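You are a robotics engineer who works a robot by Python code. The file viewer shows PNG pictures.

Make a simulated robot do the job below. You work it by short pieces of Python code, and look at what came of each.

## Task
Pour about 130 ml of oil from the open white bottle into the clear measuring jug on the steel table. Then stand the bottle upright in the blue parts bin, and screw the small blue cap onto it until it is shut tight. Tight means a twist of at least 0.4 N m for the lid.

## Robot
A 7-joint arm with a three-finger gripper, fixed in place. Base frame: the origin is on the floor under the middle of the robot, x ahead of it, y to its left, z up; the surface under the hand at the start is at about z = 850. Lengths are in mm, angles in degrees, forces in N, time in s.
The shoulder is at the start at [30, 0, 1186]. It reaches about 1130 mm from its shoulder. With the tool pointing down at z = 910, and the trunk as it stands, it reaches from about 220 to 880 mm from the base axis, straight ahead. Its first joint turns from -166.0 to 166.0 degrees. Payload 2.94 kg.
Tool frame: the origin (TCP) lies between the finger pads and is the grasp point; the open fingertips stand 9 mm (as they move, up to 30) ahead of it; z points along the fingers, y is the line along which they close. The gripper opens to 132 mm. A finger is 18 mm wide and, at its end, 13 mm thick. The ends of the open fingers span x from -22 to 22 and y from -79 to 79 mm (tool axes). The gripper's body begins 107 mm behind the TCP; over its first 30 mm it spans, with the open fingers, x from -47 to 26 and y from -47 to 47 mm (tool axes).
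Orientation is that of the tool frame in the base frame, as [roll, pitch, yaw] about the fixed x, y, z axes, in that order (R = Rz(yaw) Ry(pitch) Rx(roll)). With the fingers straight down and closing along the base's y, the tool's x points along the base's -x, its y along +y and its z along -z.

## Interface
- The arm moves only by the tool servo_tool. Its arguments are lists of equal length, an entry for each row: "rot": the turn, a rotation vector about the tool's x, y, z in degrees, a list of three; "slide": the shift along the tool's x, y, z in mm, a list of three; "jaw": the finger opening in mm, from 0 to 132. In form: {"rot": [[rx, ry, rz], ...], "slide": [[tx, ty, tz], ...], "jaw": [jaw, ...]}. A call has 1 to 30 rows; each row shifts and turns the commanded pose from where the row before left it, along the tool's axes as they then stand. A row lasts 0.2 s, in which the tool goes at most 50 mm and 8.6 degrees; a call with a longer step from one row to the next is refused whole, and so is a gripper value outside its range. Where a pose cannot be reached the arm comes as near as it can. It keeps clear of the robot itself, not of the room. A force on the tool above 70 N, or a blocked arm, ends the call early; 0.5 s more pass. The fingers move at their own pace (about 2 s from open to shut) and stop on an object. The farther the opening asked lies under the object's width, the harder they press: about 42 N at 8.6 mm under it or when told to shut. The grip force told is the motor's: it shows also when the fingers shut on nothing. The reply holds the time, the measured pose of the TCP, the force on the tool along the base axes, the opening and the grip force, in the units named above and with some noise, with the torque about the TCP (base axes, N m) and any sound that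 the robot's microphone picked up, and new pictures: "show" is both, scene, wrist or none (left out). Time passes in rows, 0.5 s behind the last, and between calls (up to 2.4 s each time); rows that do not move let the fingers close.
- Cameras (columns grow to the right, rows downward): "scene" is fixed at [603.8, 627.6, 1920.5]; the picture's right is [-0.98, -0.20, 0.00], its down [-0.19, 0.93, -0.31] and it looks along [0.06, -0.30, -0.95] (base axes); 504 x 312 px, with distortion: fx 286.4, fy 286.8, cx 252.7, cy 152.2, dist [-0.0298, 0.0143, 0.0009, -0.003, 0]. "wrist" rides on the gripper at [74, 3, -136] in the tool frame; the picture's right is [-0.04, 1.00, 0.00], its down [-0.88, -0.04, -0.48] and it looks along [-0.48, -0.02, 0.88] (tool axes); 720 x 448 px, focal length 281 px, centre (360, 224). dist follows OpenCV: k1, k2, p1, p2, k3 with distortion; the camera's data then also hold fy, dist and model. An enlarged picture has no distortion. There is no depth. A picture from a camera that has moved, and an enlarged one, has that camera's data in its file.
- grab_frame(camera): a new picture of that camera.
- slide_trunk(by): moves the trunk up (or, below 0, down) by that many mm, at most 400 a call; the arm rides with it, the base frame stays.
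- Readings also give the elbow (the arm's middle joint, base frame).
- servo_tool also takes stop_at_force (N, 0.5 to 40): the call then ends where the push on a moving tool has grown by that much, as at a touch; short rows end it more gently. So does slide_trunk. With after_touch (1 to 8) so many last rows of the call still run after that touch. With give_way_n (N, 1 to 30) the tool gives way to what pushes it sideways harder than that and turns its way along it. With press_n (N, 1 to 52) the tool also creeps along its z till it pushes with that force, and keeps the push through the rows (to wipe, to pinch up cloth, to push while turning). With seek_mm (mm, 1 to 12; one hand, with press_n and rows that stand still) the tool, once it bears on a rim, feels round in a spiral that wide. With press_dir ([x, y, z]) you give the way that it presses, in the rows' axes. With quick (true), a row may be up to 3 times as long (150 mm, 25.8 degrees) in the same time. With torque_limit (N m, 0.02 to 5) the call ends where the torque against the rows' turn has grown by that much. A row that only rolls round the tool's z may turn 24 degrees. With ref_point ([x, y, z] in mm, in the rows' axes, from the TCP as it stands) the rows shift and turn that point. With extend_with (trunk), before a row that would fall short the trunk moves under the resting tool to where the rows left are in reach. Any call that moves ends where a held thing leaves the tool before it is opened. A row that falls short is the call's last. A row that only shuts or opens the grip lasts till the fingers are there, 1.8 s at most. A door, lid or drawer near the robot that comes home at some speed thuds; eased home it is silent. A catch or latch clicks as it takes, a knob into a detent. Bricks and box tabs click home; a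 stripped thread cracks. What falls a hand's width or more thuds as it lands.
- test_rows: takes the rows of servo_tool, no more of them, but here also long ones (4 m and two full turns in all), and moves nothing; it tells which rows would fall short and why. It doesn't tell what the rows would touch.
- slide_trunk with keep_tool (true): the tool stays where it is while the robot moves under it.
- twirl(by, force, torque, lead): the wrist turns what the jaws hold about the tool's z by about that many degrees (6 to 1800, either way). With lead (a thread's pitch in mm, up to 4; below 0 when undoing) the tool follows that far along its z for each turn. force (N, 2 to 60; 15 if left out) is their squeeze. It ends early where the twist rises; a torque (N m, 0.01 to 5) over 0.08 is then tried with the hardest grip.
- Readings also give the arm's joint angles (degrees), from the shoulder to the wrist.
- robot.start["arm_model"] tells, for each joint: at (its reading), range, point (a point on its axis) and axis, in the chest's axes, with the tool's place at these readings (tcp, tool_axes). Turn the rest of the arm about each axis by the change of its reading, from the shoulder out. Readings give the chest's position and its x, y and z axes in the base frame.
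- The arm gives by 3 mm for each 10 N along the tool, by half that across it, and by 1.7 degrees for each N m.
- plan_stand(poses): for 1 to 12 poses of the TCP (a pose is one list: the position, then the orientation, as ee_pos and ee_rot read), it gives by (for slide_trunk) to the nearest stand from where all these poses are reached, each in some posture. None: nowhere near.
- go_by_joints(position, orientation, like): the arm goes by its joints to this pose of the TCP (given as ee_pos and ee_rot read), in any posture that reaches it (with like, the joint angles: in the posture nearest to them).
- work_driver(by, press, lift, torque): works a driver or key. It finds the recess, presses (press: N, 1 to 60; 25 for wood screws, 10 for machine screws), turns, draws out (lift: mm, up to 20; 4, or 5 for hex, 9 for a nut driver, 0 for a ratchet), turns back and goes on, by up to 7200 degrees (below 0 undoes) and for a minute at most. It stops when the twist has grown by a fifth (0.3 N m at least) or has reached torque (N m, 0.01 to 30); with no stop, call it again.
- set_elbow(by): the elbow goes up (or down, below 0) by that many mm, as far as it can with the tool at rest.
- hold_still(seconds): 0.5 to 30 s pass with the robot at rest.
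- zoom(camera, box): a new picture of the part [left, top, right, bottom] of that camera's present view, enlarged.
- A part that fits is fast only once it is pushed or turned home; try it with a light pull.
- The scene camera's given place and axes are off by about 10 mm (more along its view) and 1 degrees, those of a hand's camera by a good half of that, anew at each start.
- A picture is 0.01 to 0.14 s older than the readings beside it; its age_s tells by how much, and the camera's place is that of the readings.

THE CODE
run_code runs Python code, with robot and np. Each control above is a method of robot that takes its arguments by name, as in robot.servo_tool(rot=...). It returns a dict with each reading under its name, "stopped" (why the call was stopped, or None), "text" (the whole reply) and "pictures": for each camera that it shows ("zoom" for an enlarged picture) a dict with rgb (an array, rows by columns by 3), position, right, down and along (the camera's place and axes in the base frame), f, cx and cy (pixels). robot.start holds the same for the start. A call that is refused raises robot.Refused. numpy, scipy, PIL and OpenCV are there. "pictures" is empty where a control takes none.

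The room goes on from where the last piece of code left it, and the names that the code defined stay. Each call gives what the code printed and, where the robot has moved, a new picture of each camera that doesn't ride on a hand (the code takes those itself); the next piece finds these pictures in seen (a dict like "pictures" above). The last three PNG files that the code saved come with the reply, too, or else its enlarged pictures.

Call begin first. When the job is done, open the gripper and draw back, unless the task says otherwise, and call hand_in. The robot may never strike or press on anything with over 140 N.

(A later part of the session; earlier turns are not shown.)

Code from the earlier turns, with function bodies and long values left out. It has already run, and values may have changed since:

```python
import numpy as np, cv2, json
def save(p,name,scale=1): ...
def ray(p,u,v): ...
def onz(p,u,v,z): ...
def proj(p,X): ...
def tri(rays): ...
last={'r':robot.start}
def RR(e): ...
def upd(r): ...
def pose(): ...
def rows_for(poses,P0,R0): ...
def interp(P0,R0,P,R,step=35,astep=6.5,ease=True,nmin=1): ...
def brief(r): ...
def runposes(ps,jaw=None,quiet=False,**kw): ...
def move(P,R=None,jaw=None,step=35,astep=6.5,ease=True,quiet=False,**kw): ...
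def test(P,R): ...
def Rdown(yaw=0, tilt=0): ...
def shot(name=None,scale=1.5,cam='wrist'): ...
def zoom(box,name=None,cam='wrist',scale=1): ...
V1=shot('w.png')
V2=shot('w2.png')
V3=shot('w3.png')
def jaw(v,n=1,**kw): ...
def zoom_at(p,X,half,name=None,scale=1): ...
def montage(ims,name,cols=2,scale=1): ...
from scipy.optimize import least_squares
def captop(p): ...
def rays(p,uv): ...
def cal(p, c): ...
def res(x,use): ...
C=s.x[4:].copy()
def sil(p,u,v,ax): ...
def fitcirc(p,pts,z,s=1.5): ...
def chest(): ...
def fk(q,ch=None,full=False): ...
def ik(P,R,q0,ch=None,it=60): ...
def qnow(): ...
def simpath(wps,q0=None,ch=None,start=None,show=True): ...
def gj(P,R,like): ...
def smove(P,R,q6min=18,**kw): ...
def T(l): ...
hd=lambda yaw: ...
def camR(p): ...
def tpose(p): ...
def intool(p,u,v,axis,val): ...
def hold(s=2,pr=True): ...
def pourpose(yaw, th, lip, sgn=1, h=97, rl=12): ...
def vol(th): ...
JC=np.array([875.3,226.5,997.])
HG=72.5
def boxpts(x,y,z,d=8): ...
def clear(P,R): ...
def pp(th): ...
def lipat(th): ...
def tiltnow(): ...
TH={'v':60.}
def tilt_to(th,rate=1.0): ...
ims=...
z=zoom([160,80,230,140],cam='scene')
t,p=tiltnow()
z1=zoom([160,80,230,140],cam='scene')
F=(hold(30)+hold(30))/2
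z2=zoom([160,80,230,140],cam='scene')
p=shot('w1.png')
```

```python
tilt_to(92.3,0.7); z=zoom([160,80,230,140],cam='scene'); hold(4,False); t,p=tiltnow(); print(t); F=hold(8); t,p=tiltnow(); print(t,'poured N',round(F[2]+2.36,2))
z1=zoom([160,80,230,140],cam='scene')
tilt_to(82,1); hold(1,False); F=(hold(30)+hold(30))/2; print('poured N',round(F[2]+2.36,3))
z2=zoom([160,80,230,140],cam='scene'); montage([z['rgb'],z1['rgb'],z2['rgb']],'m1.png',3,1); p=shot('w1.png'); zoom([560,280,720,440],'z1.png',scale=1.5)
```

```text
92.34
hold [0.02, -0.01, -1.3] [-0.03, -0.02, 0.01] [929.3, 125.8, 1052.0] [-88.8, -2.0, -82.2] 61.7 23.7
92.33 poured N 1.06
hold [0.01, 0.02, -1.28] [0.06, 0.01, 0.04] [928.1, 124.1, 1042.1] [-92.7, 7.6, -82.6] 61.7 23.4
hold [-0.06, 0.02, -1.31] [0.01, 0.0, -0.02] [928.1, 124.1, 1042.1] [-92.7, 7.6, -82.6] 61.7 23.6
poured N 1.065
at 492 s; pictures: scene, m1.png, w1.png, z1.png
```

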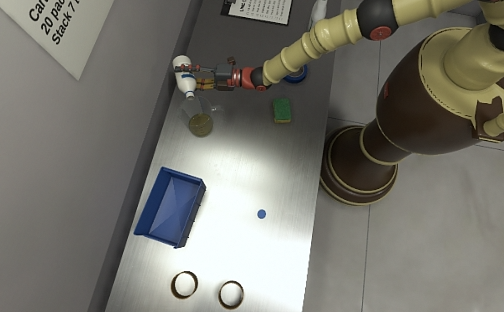

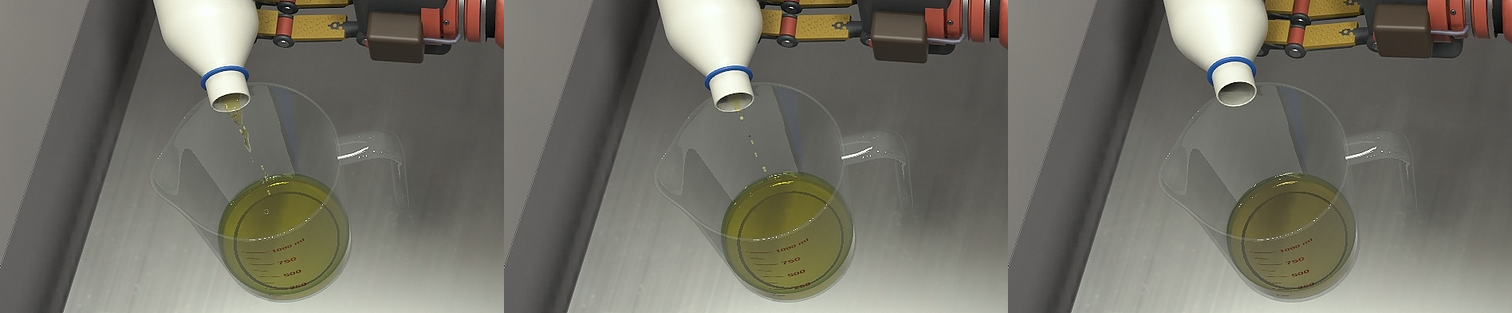

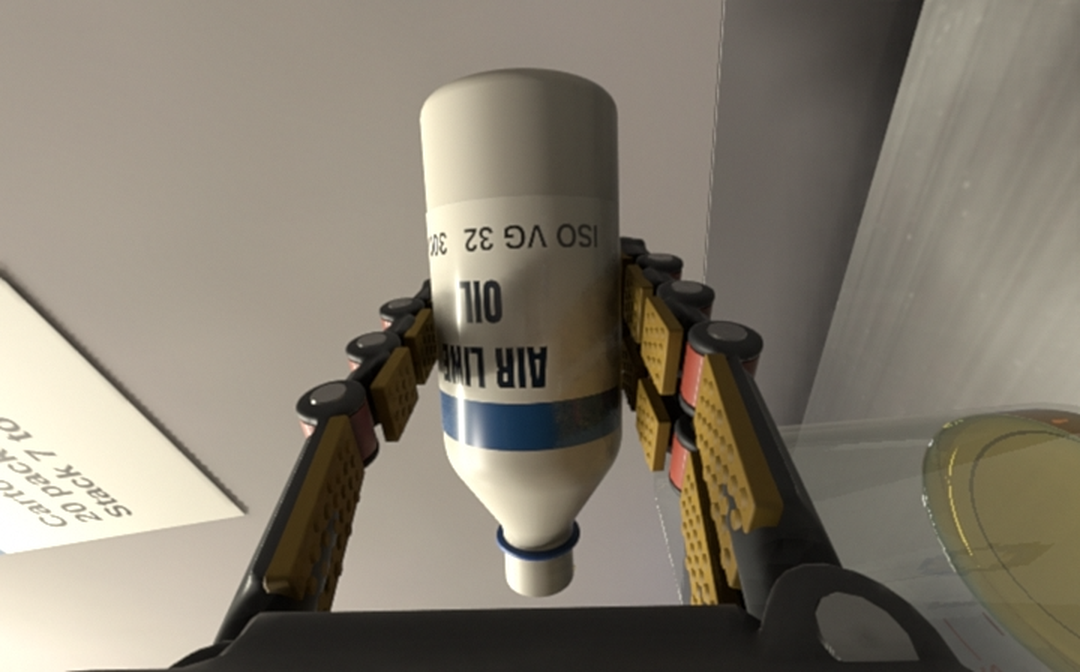

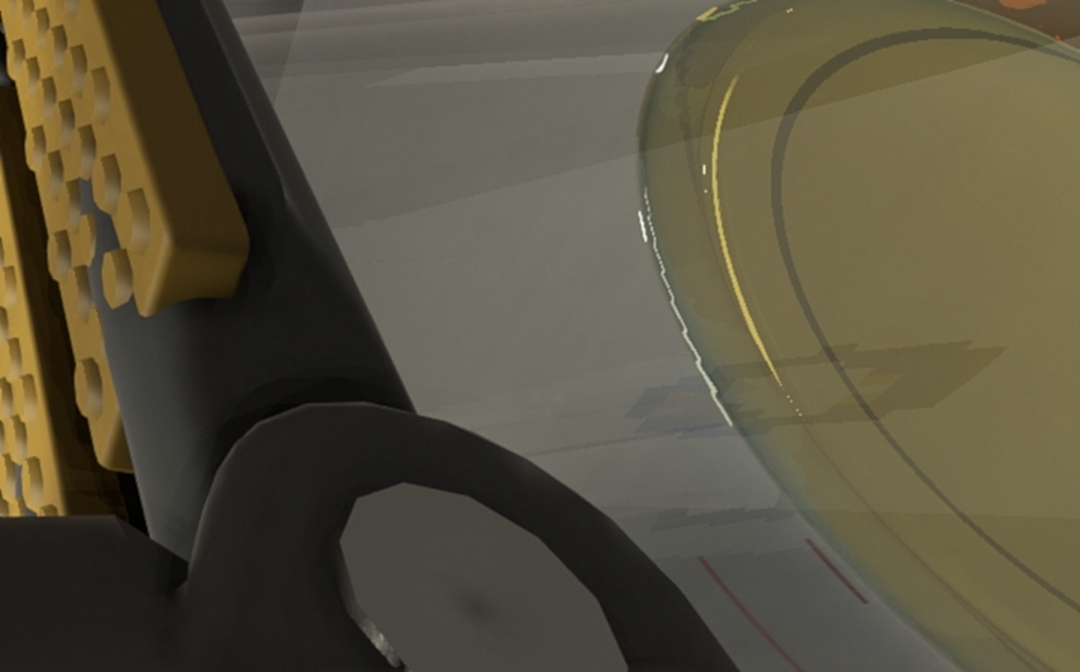

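```python
tilt_to(70,1); tilt_to(0,3); brief(last['r'])
smove([760,290,1130],Rdown(18,70),step=22)
Q=simpath([([680,350,1050],Rdown(12,70)),([680,350,940],Rdown(12,70))])
smove([680,350,1050],Rdown(12,70),step=22)
smove([680,350,940],Rdown(12,70),step=18); hold(3)
a=shot('w1.png'); L1=zoom_at(a,[875,227,885],45,'z1.png',2)
```

```text
t 499.6 pos [918.0, 146.5, 1127.0] rot [180.0, 70.1, -152.3] F [-0.2, -0.2, -1.5] T [-0.01, -0.03, -0.01] jaw 61.7 23.5 q [-2.4, 36.0, 52.4, 50.9, -43.3, -36.0, 28.2]   []
t 502.3 pos [759.2, 289.9, 1131.2] rot [-179.7, 70.0, -161.9] F [0.5, -1.4, -1.5] T [-0.02, 0.0, 0.02] jaw 61.7 23.5 q [-23.4, 14.5, 69.7, 65.5, 8.0, -40.2, -4.2]   []
[ 680.  350. 1050.] q [-36.4  23.3  71.8  62.9  30.3 -50.4 -11.6] err 0.0 min|q6| 41 maxstep 3 margin 23
[680. 350. 940.] q [-36.4  40.6  71.   51.1  28.5 -54.5  -8.7] err 0.0 min|q6| 51 maxstep 2 margin 23
t 504.3 pos [678.4, 351.7, 1050.6] rot [179.7, 70.0, -167.9] F [0.0, 0.7, -1.3] T [0.0, 0.0, -0.01] jaw 61.7 23.5 q [-36.3, 21.8, 72.2, 64.5, 29.2, -51.0, -10.6]   []
t 506.5 pos [678.7, 350.4, 941.8] rot [179.8, 69.9, -168.3] F [0.4, 0.3, -1.3] T [0.02, 0.0, -0.01] jaw 61.7 24.3 q [-36.4, 39.4, 71.0, 53.1, 28.1, -55.5, -7.9]   []
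hold [-0.07, 0.18, -1.3] [-0.04, -0.02, 0.0] [678.8, 350.3, 941.6] [179.8, 69.9, -168.3] 61.7 23.7
at 510 s; pictures: scene, w1.png, z1.png
```

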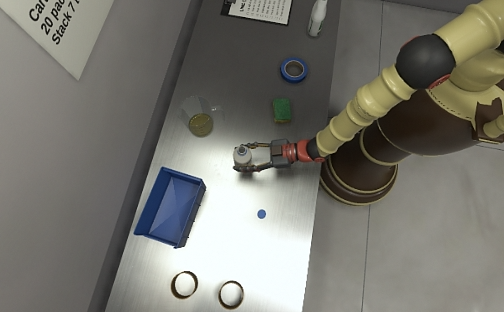

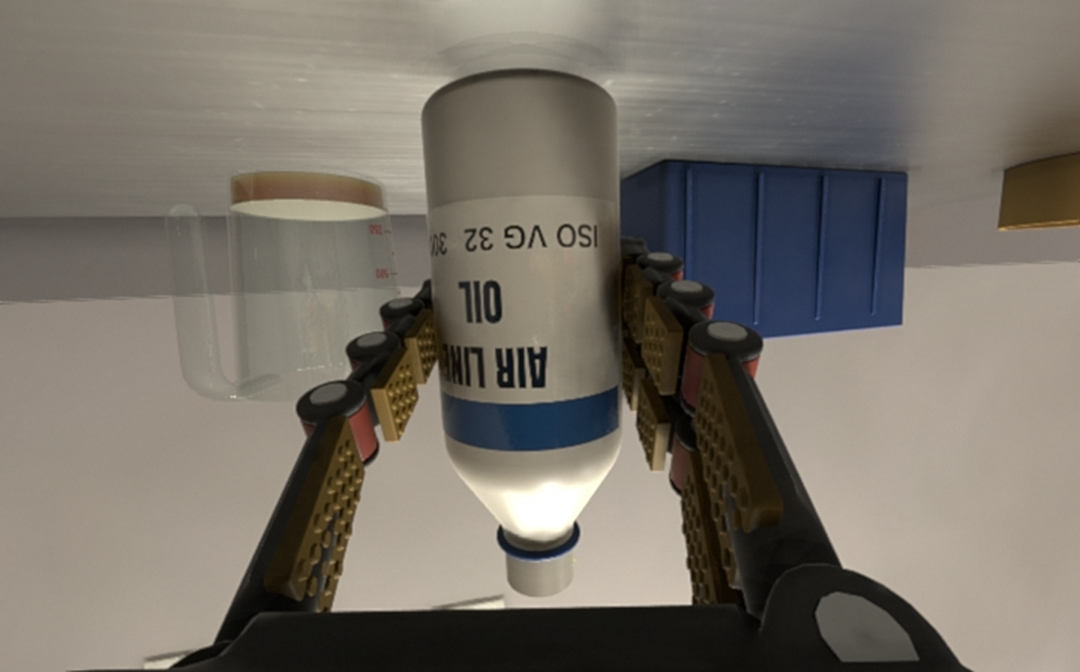

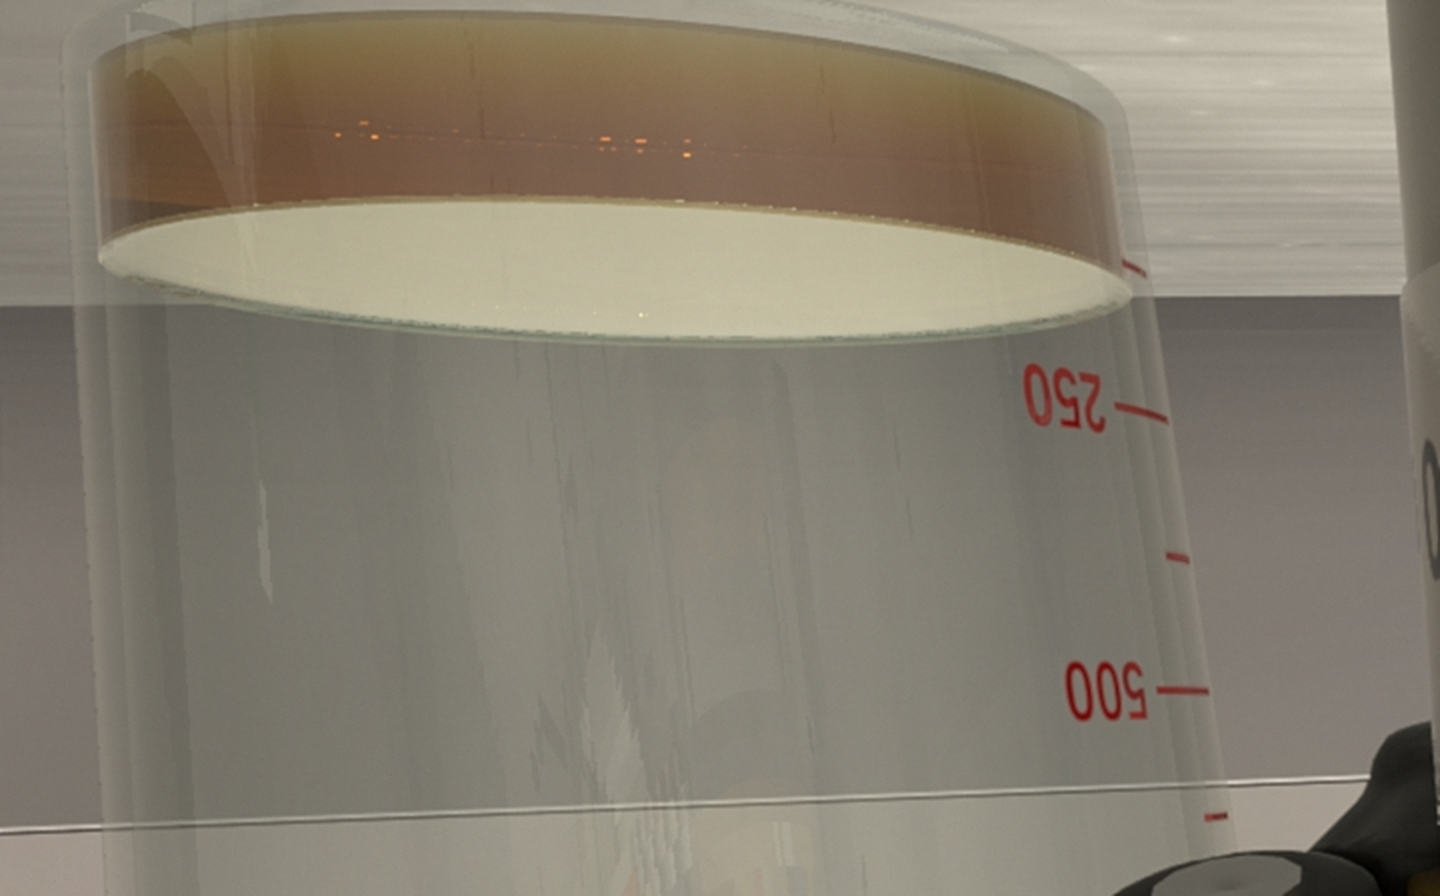

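```python
q=cal(L1,C)
pts=[(100,257),(180,212),(300,200),(500,195),(700,201),(900,221),(1050,251),(1132,292),(1050,324),(900,339),(700,342),(500,335),(300,315),(180,294)]
def f(x):
    X=np.array([onz(q,u/2,v/2,x[2]) for u,v in pts]); return np.r_[np.linalg.norm(X[:,:2]-x[:2],axis=1)-x[3],(np.linalg.norm(x[:2]-q['position'][:2])-np.linalg.norm(JC[:2]-q['position'][:2]))*3]
s=least_squares(f,[875,226,872,46]); print(s.x,np.abs(s.fun).max()); cx=s.x[:2]
def oncyl(p,u,v,c,rf,far=False):
    o,d=ray(p,u,v); z=880
    for i in range(5):
        r=rf(z); a=d[:2]@d[:2]; b=(o[:2]-c)@d[:2]; cc=(o[:2]-c)@(o[:2]-c)-r*r
        t=(-b+(1 if far else -1)*np.sqrt(max(b*b-a*cc,0)))/a; X=o+t*d; z=X[2]
    return X
print([sil(q,u/2,v/2,np.r_[cx,0]) for u,v in [(1126,120),(1150,290),(1230,830),(64,50),(75,300),(105,830)]])
ro=lambda z:np.interp(z,[850,997],[47.6,60])
for n,(u,v) in [(125,(1123,263)),(250,(1116,405)),(375,(1167,555)),(500,(1158,690))]: print(n,oncyl(q,u/2,v/2,cx,ro))
print('oil bottom',[oncyl(q,u/2,v/2,cx,lambda z:s.x[3]-1.6) for u,v in [(400,11),(600,17),(800,36)]])
```

```text
[875.1 225.9 870.9  50. ] 1.7556379339749242
[array([ 51. , 852.4]), array([ 52. , 871.4]), array([ 55.8, 934.1]), array([-49.8, 851.4]), array([-51.7, 875.6]), array([-55.3, 928.2])]
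125 [882.3 274.7 868.3]
250 [864.  275.3 886.5]
375 [874.3 277.9 902.2]
500 [861.6 277.4 917.7]
oil bottom [array([827. , 221.1, 854.1]), array([828.2, 237.7, 854.2]), array([835.4, 253.4, 854.2])]
at 510 s; pictures: none, as the robot has not moved
```

```python
ro=lambda z:np.interp(z,[850,997],[50.5,59.8])
for n,(u,v) in [(125,(1123,263)),(125,(1140,272)),(250,(1116,405)),(250,(1160,418)),(375,(1167,555)),(500,(1158,690))]: print(n,oncyl(q,u/2,v/2,cx+[0.2,0.3],ro))
print('oil bottom',[oncyl(q,u/2,v/2,cx,lambda z:47.5) for u,v in [(400,11),(600,17),(800,36)]])
F=(hold(30)+hold(30))/2; print('poured N',round(F[2]+2.36,3))
```

```text
125 [865.7 277.1 871. ]
125 [872.1 277.9 871. ]
250 [858.3 276.2 887.1]
250 [871.  278.8 887.2]
375 [865.5 279.1 902.8]
500 [857.7 278.  917.8]
oil bottom [array([827.9, 220.8, 853.9]), array([829.1, 237.5, 854. ]), array([836.3, 253.2, 854. ])]
hold [-0.01, -0.05, -1.25] [0.01, 0.02, 0.02] [678.8, 350.3, 941.6] [179.8, 69.8, -168.3] 61.7 23.3
hold [0.06, -0.02, -1.21] [0.0, 0.02, 0.05] [678.8, 350.3, 941.6] [179.8, 69.9, -168.3] 61.7 23.5
poured N 1.13
at 570 s; pictures: scene
```

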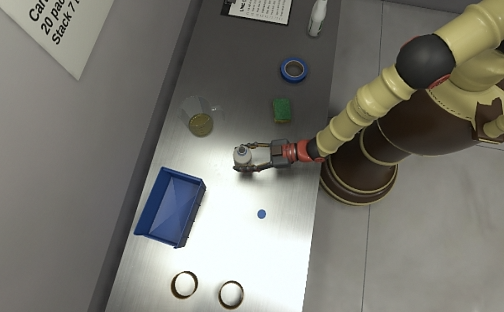

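```python
smove([680,350,1050],Rdown(12,70),step=18)
smove([760,290,1135],Rdown(18,70),step=22)
smove(*pp(0),step=22)
runposes([pp(t) for t in np.r_[1,3,np.arange(6,58,3),59,60]]); TH['v']=60.
tilt_to(80,1.5); tilt_to(88,1); hold(1); t,p=tiltnow(); print(t,tpose(p)[0],pp(88)[0])
zoom([155,70,240,145],'z1.png',cam='scene',scale=2)
```

```text
t 571.7 pos [680.9, 347.6, 1048.1] rot [179.7, 69.8, -168.4] F [-0.8, -0.1, -0.9] T [-0.01, 0.01, -0.02] jaw 61.7 23.1 q [-36.1, 22.8, 71.1, 64.9, 29.5, -51.3, -10.6]   []
t 573.7 pos [759.9, 292.0, 1134.9] rot [-179.5, 70.1, -161.7] F [0.0, -0.4, -1.8] T [-0.02, 0.0, 0.01] jaw 61.7 23.7 q [-23.6, 15.0, 68.0, 67.0, 8.4, -40.7, -4.6]   []
t 576.5 pos [916.1, 148.9, 1131.9] rot [-179.4, 70.1, -151.4] F [-0.5, 0.7, -1.5] T [0.04, 0.01, -0.01] jaw 61.7 23.0 q [-2.5, 37.1, 50.3, 52.7, -42.9, -36.5, 27.4]   []
t 581.1 pos [928.0, 131.2, 1058.3] rot [-101.1, 28.3, -84.8] F [0.8, 0.7, -1.8] T [0.03, 0.01, 0.0] jaw 61.7 23.6 q [-7.3, 43.7, 64.2, 35.2, -4.6, -43.8, -58.3]   []
hold [0.17, 0.13, -1.22] [0.02, 0.01, 0.02] [928.6, 126.9, 1045.8] [-90.6, 2.3, -81.8] 61.7 23.4
87.61 [ 929.9  127.7 1047.5] [ 927.8  127.7 1046.4]
at 587 s; pictures: scene, z1.png
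```

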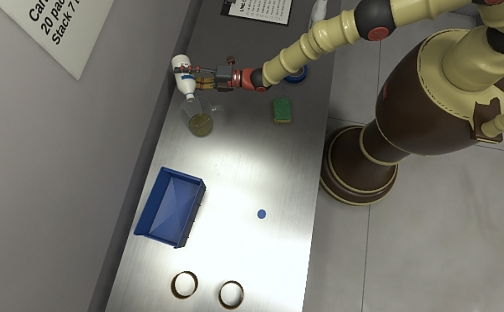

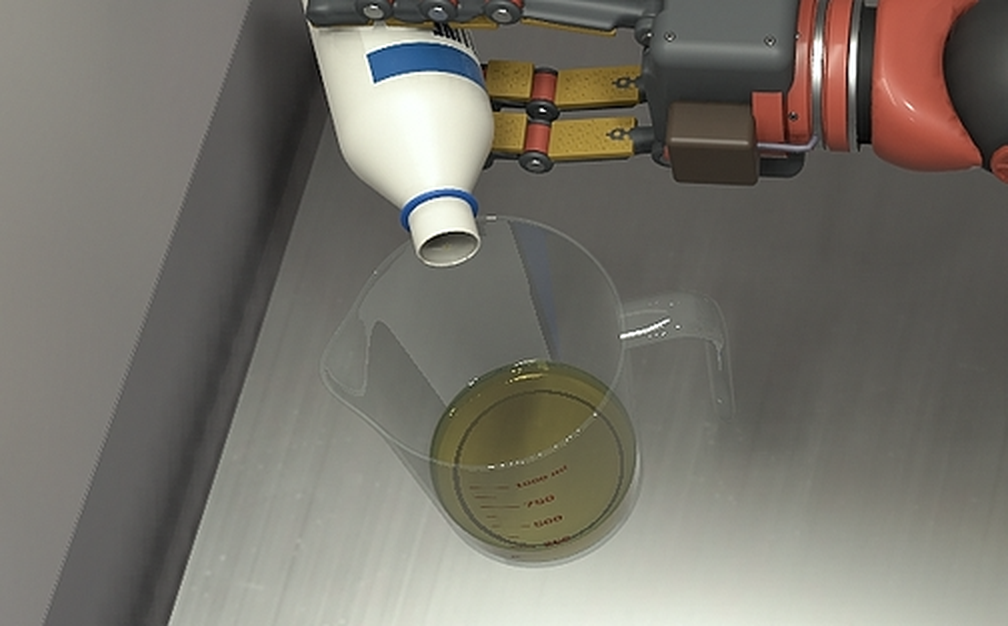

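```python
tilt_to(92.4,0.7); hold(0.5,False); t,p=tiltnow(); print(t)
tilt_to(92.4+float(np.clip(92.9-t,0,1.2)),0.5); hold(0.5,False); t,p=tiltnow(); print(t)
z=zoom([160,80,230,140],cam='scene'); hold(4,False); z1=zoom([160,80,230,140],cam='scene'); hold(5,False); t,p=tiltnow(); print(t); z2=zoom([160,80,230,140],cam='scene')
tilt_to(82,1); hold(5); montage([z['rgb'],z1['rgb'],z2['rgb']],'m1.png',3,1)
tilt_to(70,1); tilt_to(0,3)
smove([760,290,1130],Rdown(18,70),step=22,quiet=True)
smove([680,350,1050],Rdown(12,70),step=22,quiet=True)
smove([680,350,940],Rdown(12,70),step=18); hold(3)
a=shot(); L2=zoom_at(a,[875,227,885],45,'z1.png',2)
F=(hold(30)+hold(30))/2; print('poured N',round(F[2]+2.36,3))
```

```text
92.05
92.91
92.9
hold [0.04, -0.12, -0.99] [0.0, -0.01, 0.01] [930.2, 129.2, 1040.9] [-93.0, 7.7, -82.0] 61.7 23.1
t 623.0 pos [680.3, 351.6, 941.2] rot [179.8, 70.3, -168.5] F [0.3, -0.4, -0.5] T [0.01, -0.03, 0.03] jaw 61.7 23.8 q [-36.6, 41.7, 66.8, 56.3, 28.1, -57.1, -7.2]   []
hold [0.01, -0.08, -1.17] [0.03, 0.0, 0.0] [681.4, 351.9, 940.5] [179.8, 70.3, -168.5] 61.7 23.5
hold [0.03, 0.01, -1.19] [-0.03, -0.02, 0.01] [681.4, 351.9, 940.5] [179.8, 70.3, -168.5] 61.7 23.4
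hold [0.02, 0.0, -1.16] [0.01, -0.02, 0.06] [681.4, 351.9, 940.5] [179.8, 70.3, -168.5] 61.7 23.2
poured N 1.185
at 686 s; pictures: scene, m1.png, z1.png
```

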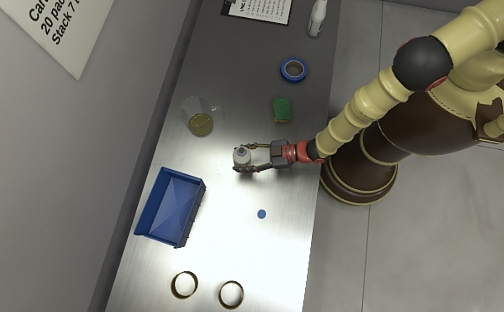

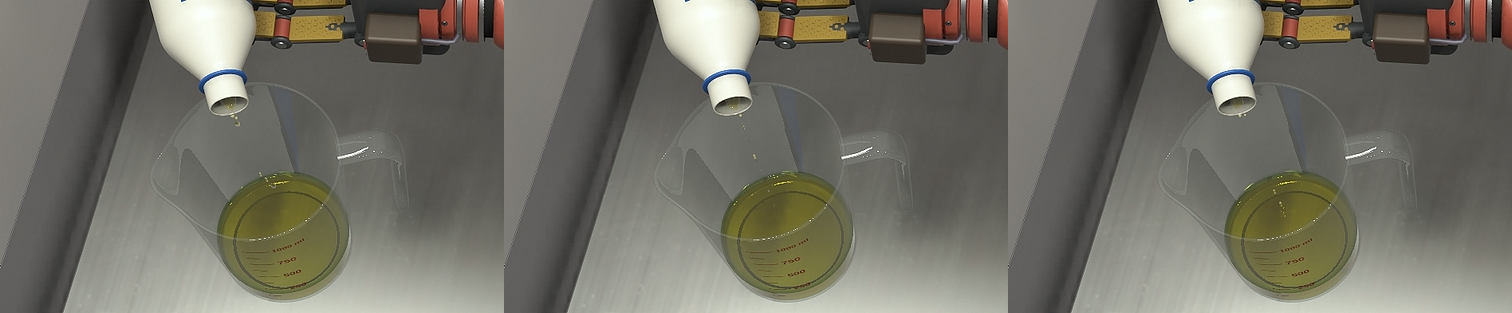

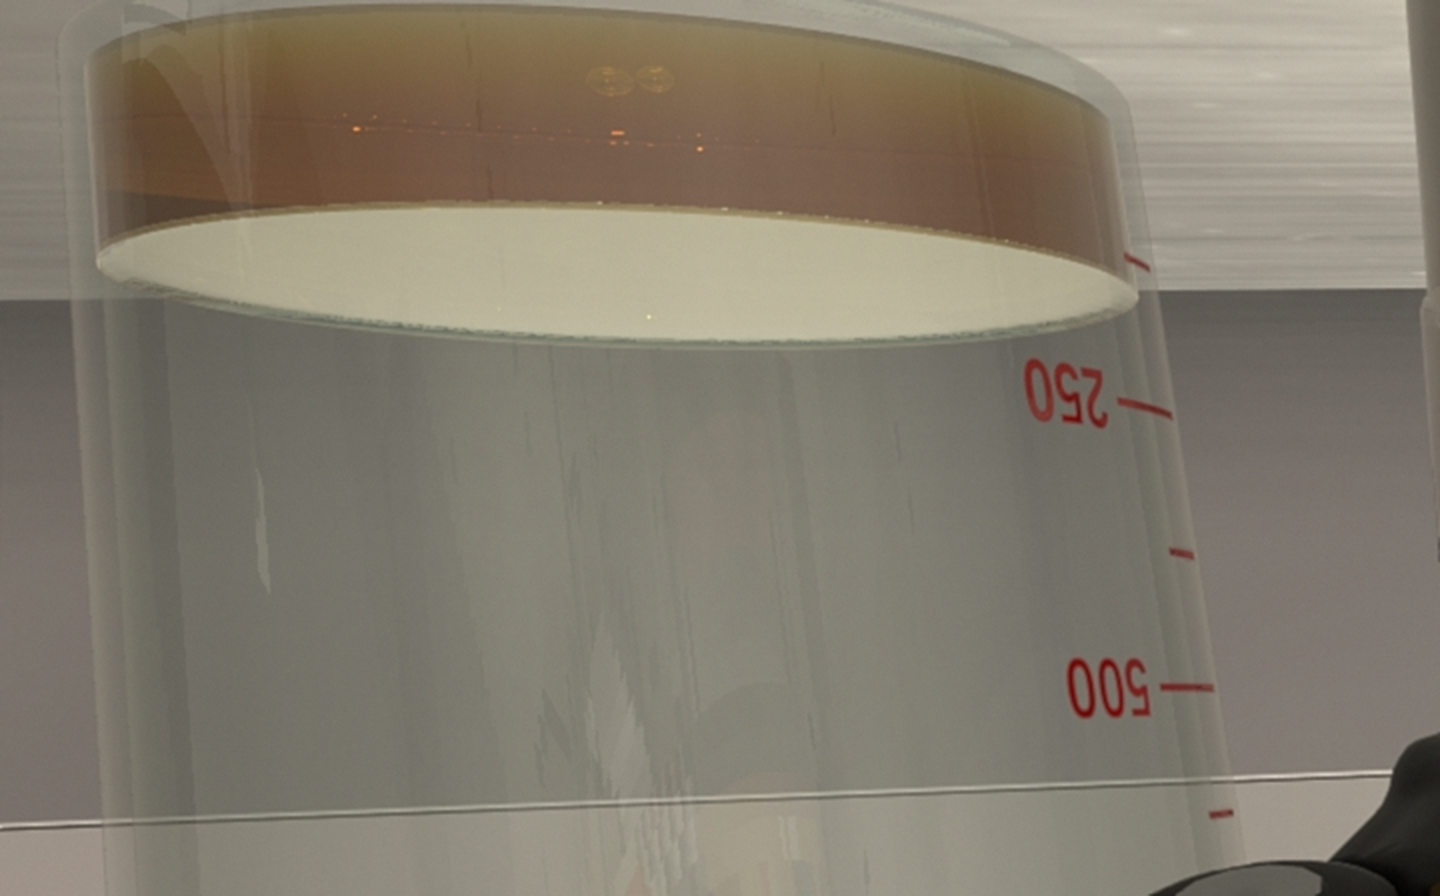

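```python
Rp=Rdown(18,70); B2=np.array([650,230,850.])
smove(B2+[0,0,HG+12],Rp,step=15)
r=move(B2+[0,0,HG-4],Rp,step=2,stop_at_force=3); hold(2)
a=shot('w1.png'); print(tpose(a)[0])
```

```text
t 688.8 pos [650.0, 230.6, 933.5] rot [-179.7, 69.8, -161.9] F [-0.8, 0.3, -0.6] T [-0.01, 0.01, -0.02] jaw 61.7 23.1 q [-22.1, 34.4, 75.3, 64.8, 4.6, -64.6, -0.5]   []
t 691.2 pos [649.7, 229.0, 921.4] rot [178.9, 69.9, -162.8] F [-1.2, 0.7, 0.0] T [0.0, 0.02, 0.02] jaw 61.7 23.6 q [-21.4, 36.5, 75.2, 63.3, 3.2, -65.1, 0.2] STOP: stopped in row 10: the force on the tool changed by as much as was asked; the commanded pose now lies on the row's line, as far along as the tool got []
hold [-0.23, 0.09, -0.33] [0.02, 0.06, 0.0] [649.8, 228.8, 921.6] [178.9, 70.2, -162.8] 61.7 23.3
[649.8 228.9 922.6]
at 693 s; pictures: scene, w1.png
```

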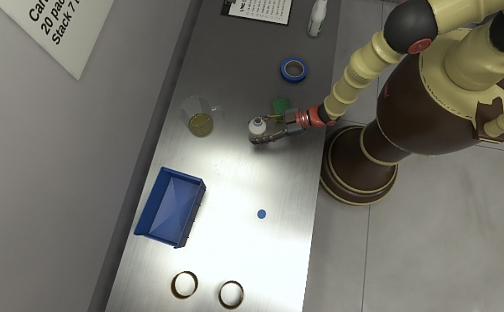

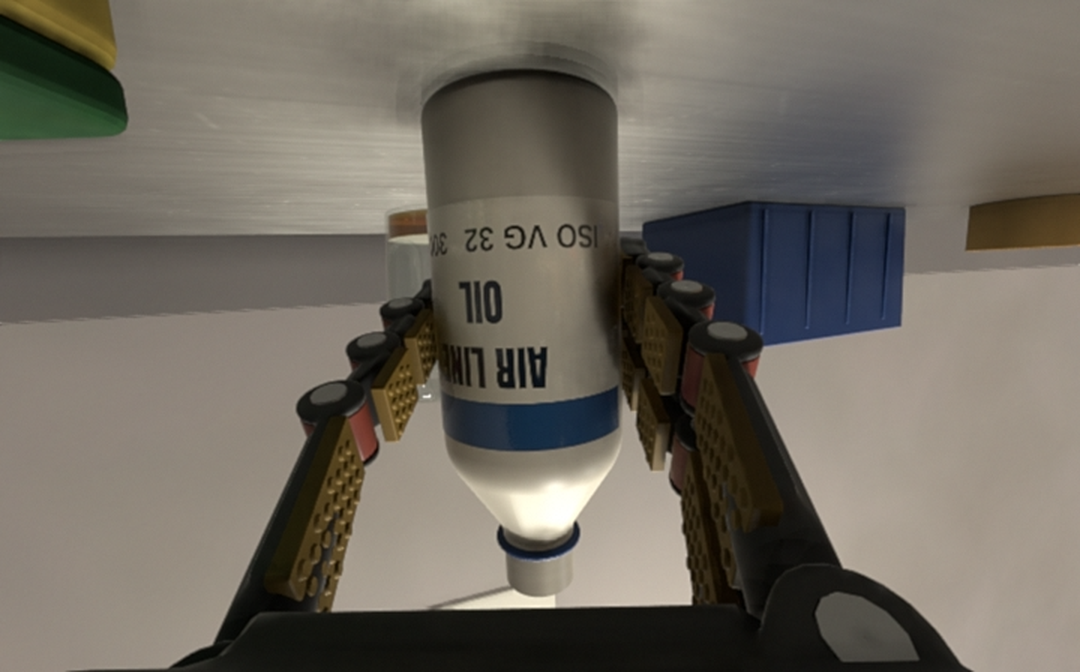

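```python
jaw(68,2); jaw(110,1)
smove(B2+[0,0,HG+30]-hd(18)*35,Rp,step=15)
smove(B2+[0,0,330]-hd(18)*10,Rp,step=30)
smove([720,330,1260],Rdown(20,70))
Pt=np.array([680,420,1230.]);Rt=Rdown(10,15)
q,e=ik(Pt,Rt,[-35,10,30,60,0,60,20]);print(q,e,chest()[0])
gj(Pt,Rt,q)
a=shot('w1.png')
print(robot.plan_stand(poses=[[836,492,1020,180,0,-150]])['text'])
```

```text
t 694.2 pos [648.7, 229.2, 922.2] rot [179.1, 70.1, -162.8] F [0.0, -0.6, 0.2] T [0.02, 0.0, -0.01] jaw 68.4 0.2 q [-21.5, 36.6, 75.2, 63.2, 3.3, -65.4, 0.1]   []
t 695.6 pos [648.9, 228.0, 922.5] rot [179.4, 69.9, -162.4] F [0.0, -0.6, -0.8] T [0.0, -0.01, 0.0] jaw 109.6 0.1 q [-21.4, 36.5, 75.2, 63.3, 3.3, -65.2, 0.0]   []
t 697.0 pos [616.0, 219.2, 951.8] rot [179.5, 70.2, -162.0] F [-0.8, 0.6, 0.2] T [-0.02, -0.04, -0.01] jaw 109.6 0.1 q [-22.0, 29.2, 78.1, 70.2, 3.8, -68.0, 0.0]   []
t 699.5 pos [640.2, 227.7, 1180.0] rot [179.8, 70.1, -162.5] F [0.5, -1.0, 0.0] T [0.0, 0.01, 0.01] jaw 109.6 0.0 q [-22.1, -1.7, 68.5, 93.2, 5.3, -50.4, -1.8]   []
t 701.2 pos [721.1, 328.8, 1259.8] rot [-179.2, 69.7, -159.7] F [0.9, 1.3, -0.7] T [0.0, -0.02, -0.01] jaw 109.6 0.1 q [-28.4, 5.0, 57.5, 82.2, 14.4, -35.4, -9.0]   []
[-34.9  28.   35.2  54.2  -8.3  49.1  29.6] 9.741435526169765e-05 [   5.6    4.9 1380.8]
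t 703.9 pos [680.9, 421.0, 1230.5] rot [-180.0, 14.9, -169.9] F [-0.2, -0.1, 0.6] T [0.01, 0.03, -0.01] jaw 109.6 0.0 q [-35.0, 28.2, 31.0, 59.3, -8.3, 47.8, 29.7]   []
by: None
at 704 s; pictures: scene, w1.png
```

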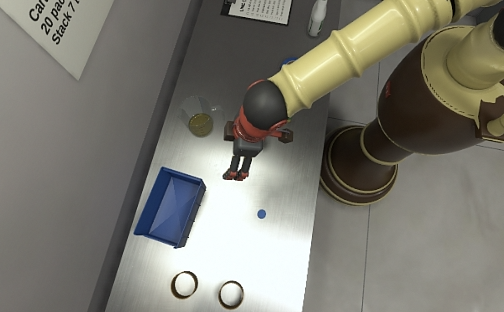

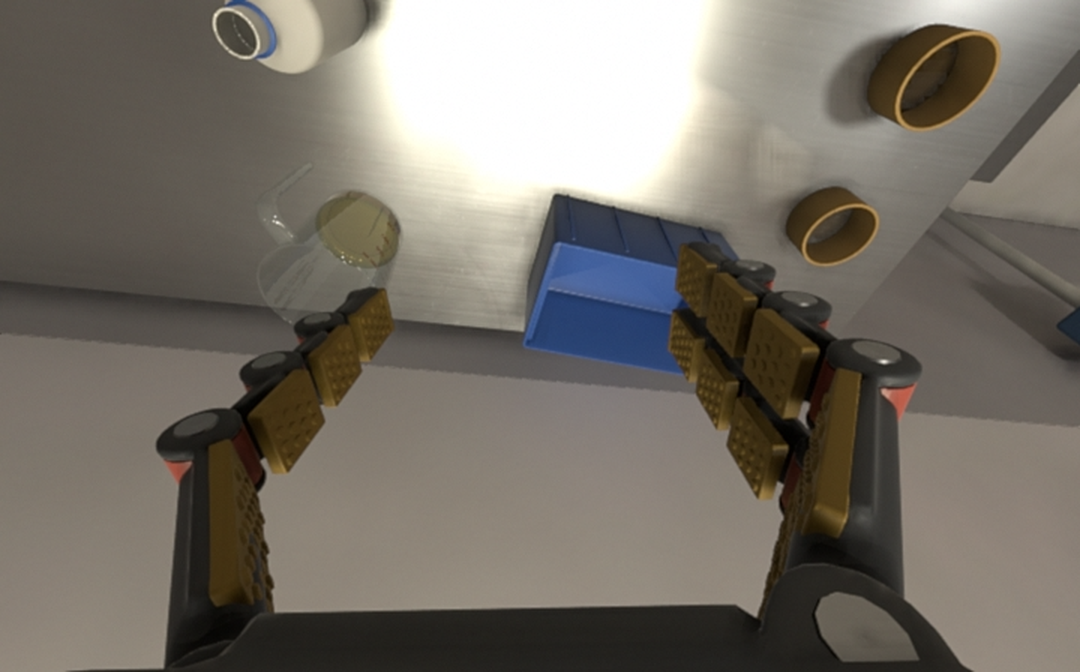

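```python
r=upd(robot.slide_trunk(by=-130)); brief(r)
smove([700,440,1170],Rdown(-5,20),jaw=132)
r=upd(robot.slide_trunk(by=-90)); brief(r); print(chest()[0])
hold(1); BN1=shot('w1.png'); BZ1=zoom_at(BN1,[865,470,950],90,'z1.png',1.5)
Q=simpath([([760,540,1100],Rdown(20,25)),([790,470,1060],Rdown(-6.5,35)),([850,452,965],Rdown(-6.5,35)),([720,372,965],Rdown(-6.5,35))])
smove([740,540,1120],Rdown(25,22))
hold(1); BN2=shot('w2.png')
```

```text
t 705.8 pos [679.2, 420.6, 1100.8] rot [-180.0, 15.0, -169.8] F [-0.7, 0.2, 0.0] T [0.01, 0.01, 0.03] jaw 109.6 0.0 q [-35.0, 26.7, 35.3, 55.9, -8.3, 48.3, 29.6]   []
t 707.3 pos [700.7, 438.6, 1170.1] rot [179.9, 20.1, 174.8] F [0.8, -0.4, -0.7] T [-0.04, -0.04, -0.04] jaw 131.6 0.0 q [-37.7, 28.7, 30.7, 50.4, -16.3, 56.0, 50.6]   []
t 708.9 pos [699.9, 439.5, 1080.5] rot [179.9, 20.1, 174.7] F [0.3, 0.4, -0.1] T [0.0, 0.02, 0.0] jaw 131.6 0.0 q [-37.7, 28.4, 31.1, 50.2, -16.3, 56.0, 50.5]   []
[   5.5    4.  1163.5]
hold [-0.14, -0.08, 0.02] [-0.02, 0.0, -0.01] [702.3, 439.8, 1079.7] [180.0, 19.9, 174.7] 131.6 0.1
[ 760.  540. 1100.] q [-38.7  46.8  19.3  33.2  -9.2  57.1  22.2] err 0.0 min|q6| 55 maxstep 3 margin 31
[ 790.  470. 1060.] q [-38.7  41.   29.5  37.4 -31.8  50.4  61.2] err 0.0 min|q6| 50 maxstep 4 margin 32
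[850. 452. 965.] q [-35.1  55.6  25.1  29.1 -31.3  47.   58.5] err 0.0 min|q6| 47 maxstep 2 margin 27
[720. 372. 965.] q [-35.9  21.4  51.   54.6 -44.   33.7  75.6] err 0.0 min|q6| 34 maxstep 4 margin 30
t 712.3 pos [738.9, 538.7, 1120.3] rot [-179.7, 22.2, -154.7] F [0.0, -0.4, -0.4] T [0.02, -0.02, 0.01] jaw 131.6 0.1 q [-38.9, 42.4, 19.8, 36.5, -6.2, 59.4, 15.7]   []
hold [-0.07, -0.14, 0.0] [0.0, -0.01, -0.01] [738.8, 538.6, 1120.4] [-179.7, 22.2, -154.7] 131.6 0.1
at 713 s; pictures: scene, w1.png, z1.png, w2.png
```

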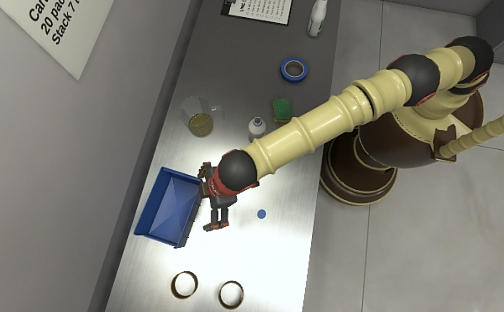

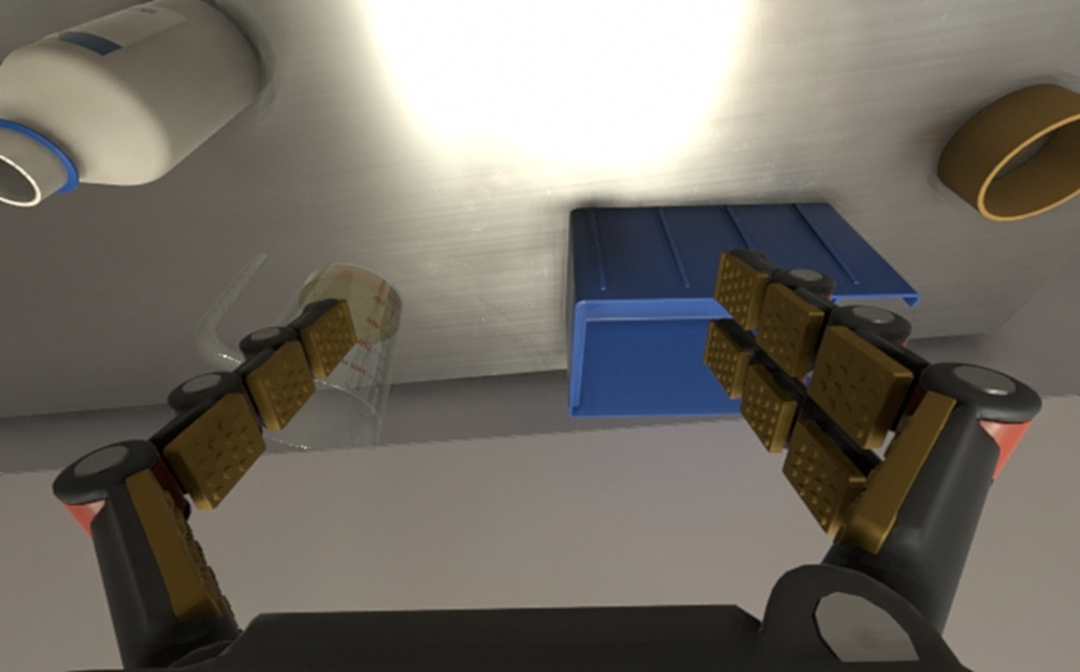

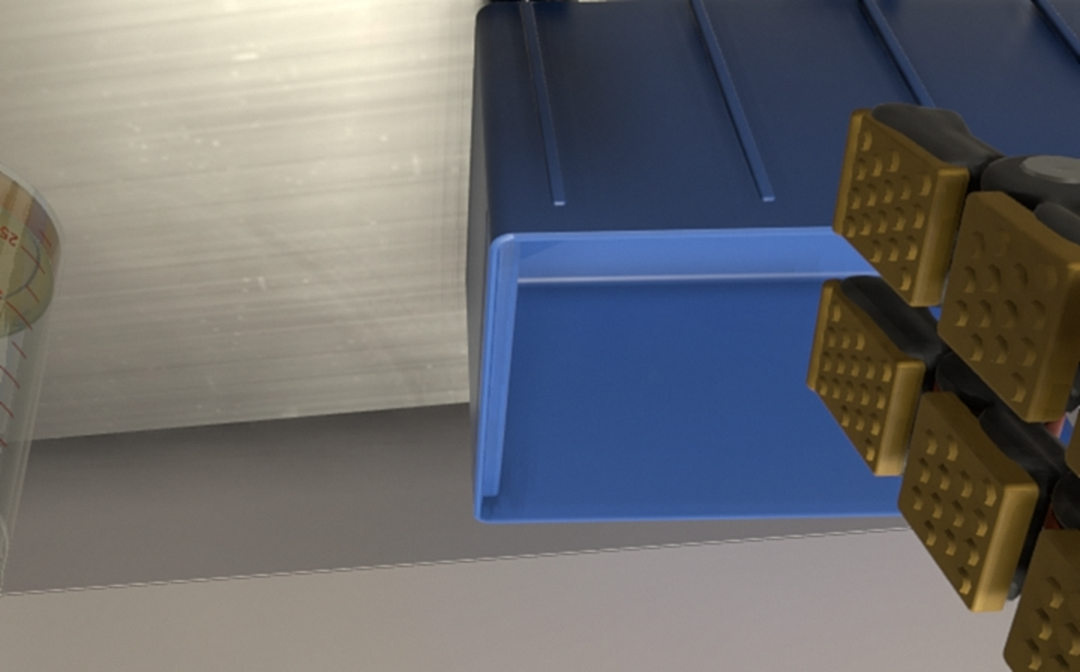

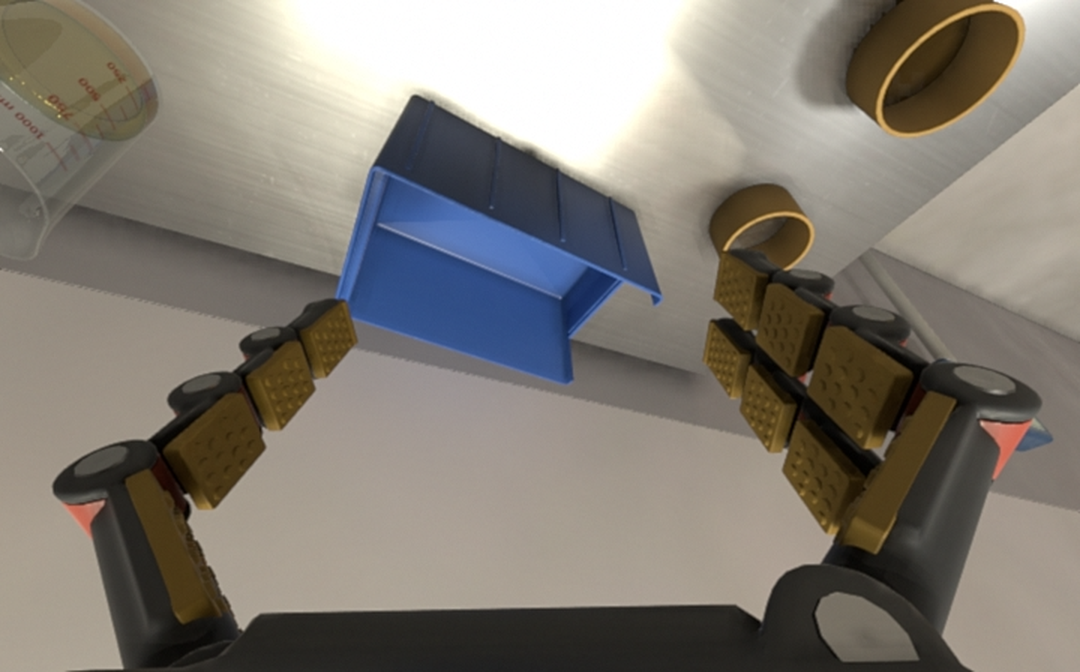

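```python
c1,c2=cal(BN1,C),cal(BN2,C); cV1,cV2,cV3=[cal(v,C) for v in (V1,V2,V3)]
bins={'nr_top':[(c1,575,301),(c2,372,167),(cV1,525,326),(cV2,567,310),(cV3,452,323)],
'fr_top':[(c1,569,415),(cV1,518,426),(cV2,535,399),(cV3,459,398)],
'fl_top':[(c2,571,382),(cV1,691,434),(cV2,702,420),(cV3,626,402)],
'nl_top':[(c1,920,295),(c2,662,297),(cV1,707,338),(cV3,653,335)],
'nr_bot':[(c1,571,210),(c2,413,95),(cV1,529,291),(cV2,563,253),(cV3,466,259)],
'nl_bot':[(c1,829,203),(c2,634,212),(cV1,686,302),(cV3,634,269)]}
HOME={}
for k,l in bins.items(): HOME[k],e=T(l); print(k,HOME[k],e)
print('floor far right inner',T([(c1,587,320),(c2,377,224)]))
homeS=robot.zoom(camera='scene',box=[120,150,300,312])['pictures']['zoom']
Rw=Rdown(-6.5,33)
smove([810,455,1050],Rw,jaw=50)
hold(1); a=shot('w1.png')
```

```text
nr_top [793.7 458.8 974.6] [0.9, 1.0, 1.4, 1.8, 0.4]
fr_top [938.2 442.4 978.6] [1.4, 1.1, 0.8, 1.6]
fl_top [959.7 673.8 977.9] [1.9, 2.8, 2.0, 1.5]
nl_top [810.8 679.  986.1] [2.0, 1.1, 7.7, 5.0]
nr_bot [796.6 461.8 856.7] [1.5, 0.5, 0.3, 1.1, 1.2]
nl_bot [821.  684.9 858.1] [1.1, 1.7, 2.1, 1.1]
floor far right inner (array([868.9, 464.1, 928.8]), [5.5, 5.5])
t 715.4 pos [809.0, 456.4, 1048.9] rot [179.9, 32.9, 173.3] F [0.1, 0.1, 0.6] T [0.03, 0.02, -0.04] jaw 50.8 0.1 q [-36.6, 42.3, 27.7, 37.7, -28.8, 50.2, 57.6]   []
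hold [-0.17, -0.19, -0.23] [0.0, 0.01, -0.03] [808.8, 456.5, 1048.6] [179.9, 32.9, 173.4] 50.4 0.1
at 716 s; pictures: scene, w1.png
```

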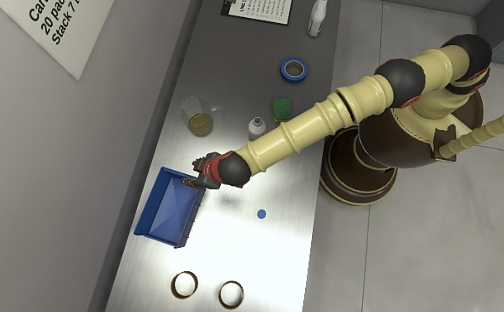

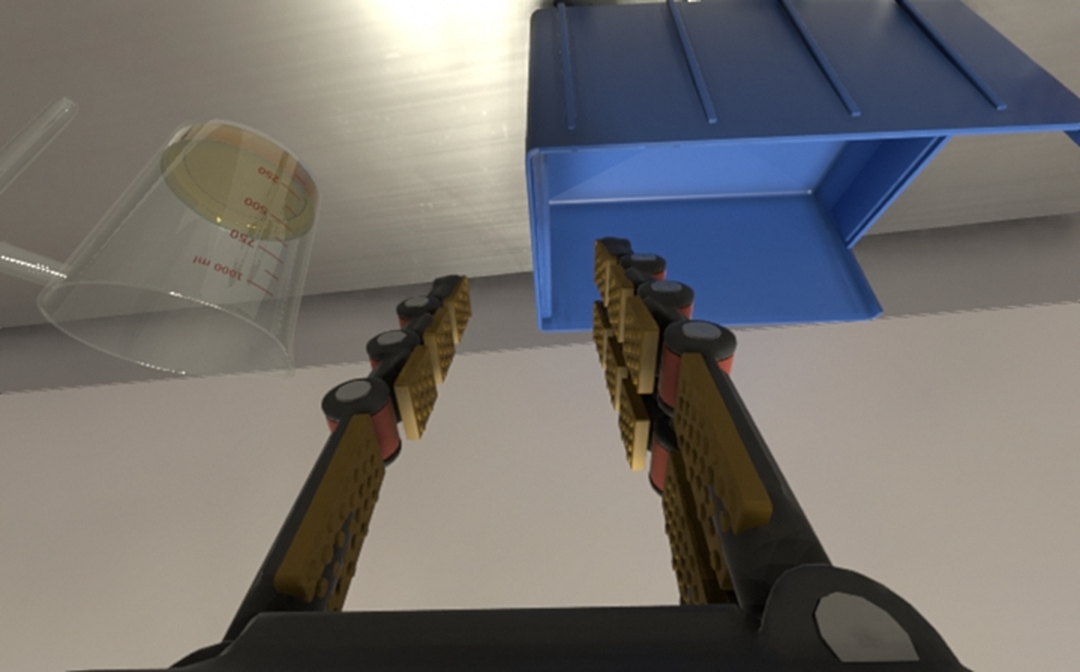

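```python
GW=np.array([858,453.5,968.])
smove(GW+[-12,1,45],Rw,step=15)
r=move(GW,Rw,step=8,stop_at_force=3)
jaw(14,1); jaw(0,2); hold(2)
a=shot('w1.png'); GW0=tpose(a); print(GW0[0])
P0=GW0[0]
r=move(pose()[0]+[-17,-10,1],None,step=3,stop_at_force=8); hold(2)
a=shot('w2.png')
```

```text
t 718.0 pos [847.2, 453.2, 1013.1] rot [179.8, 32.8, 173.5] F [-0.2, -0.8, 0.1] T [0.01, 0.01, -0.01] jaw 50.6 0.1 q [-34.9, 52.1, 22.8, 31.2, -27.4, 51.0, 54.6]   []
t 720.6 pos [858.6, 453.0, 965.9] rot [179.9, 32.9, 173.5] F [-0.5, 0.1, 0.1] T [0.0, 0.01, -0.02] jaw 50.6 0.1 q [-34.5, 56.7, 22.4, 29.2, -28.1, 48.9, 55.4]   []
t 722.5 pos [855.7, 453.2, 966.6] rot [179.9, 32.7, 173.6] F [0.5, -1.1, 0.0] T [-0.04, -0.03, -0.05] jaw 13.5 0.1 q [-34.5, 56.5, 22.4, 29.3, -28.1, 48.9, 55.5]   []
t 723.8 pos [856.1, 453.7, 966.8] rot [179.7, 32.6, 173.3] F [0.1, -0.4, -0.4] T [0.32, -0.04, -0.02] jaw 2.7 39.1 q [-34.5, 56.7, 22.3, 29.1, -27.8, 49.0, 55.5]   []
hold [-0.2, -0.78, -0.04] [0.3, 0.05, 0.05] [856.1, 453.7, 966.7] [179.6, 32.7, 173.2] 2.7 39.3
[857.6 454.9 968.5]
t 728.1 pos [840.3, 444.7, 968.6] rot [179.7, 32.7, 173.1] F [0.4, 0.5, -0.1] T [0.21, 0.14, -0.05] jaw 2.7 39.3 q [-34.6, 50.8, 26.8, 33.8, -29.5, 46.3, 58.0]   []
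hold [0.21, 0.12, -0.37] [0.2, 0.02, -0.09] [840.5, 444.8, 968.7] [179.7, 32.7, 173.1] 2.7 38.9
at 730 s; pictures: scene, w1.png, w2.png
```

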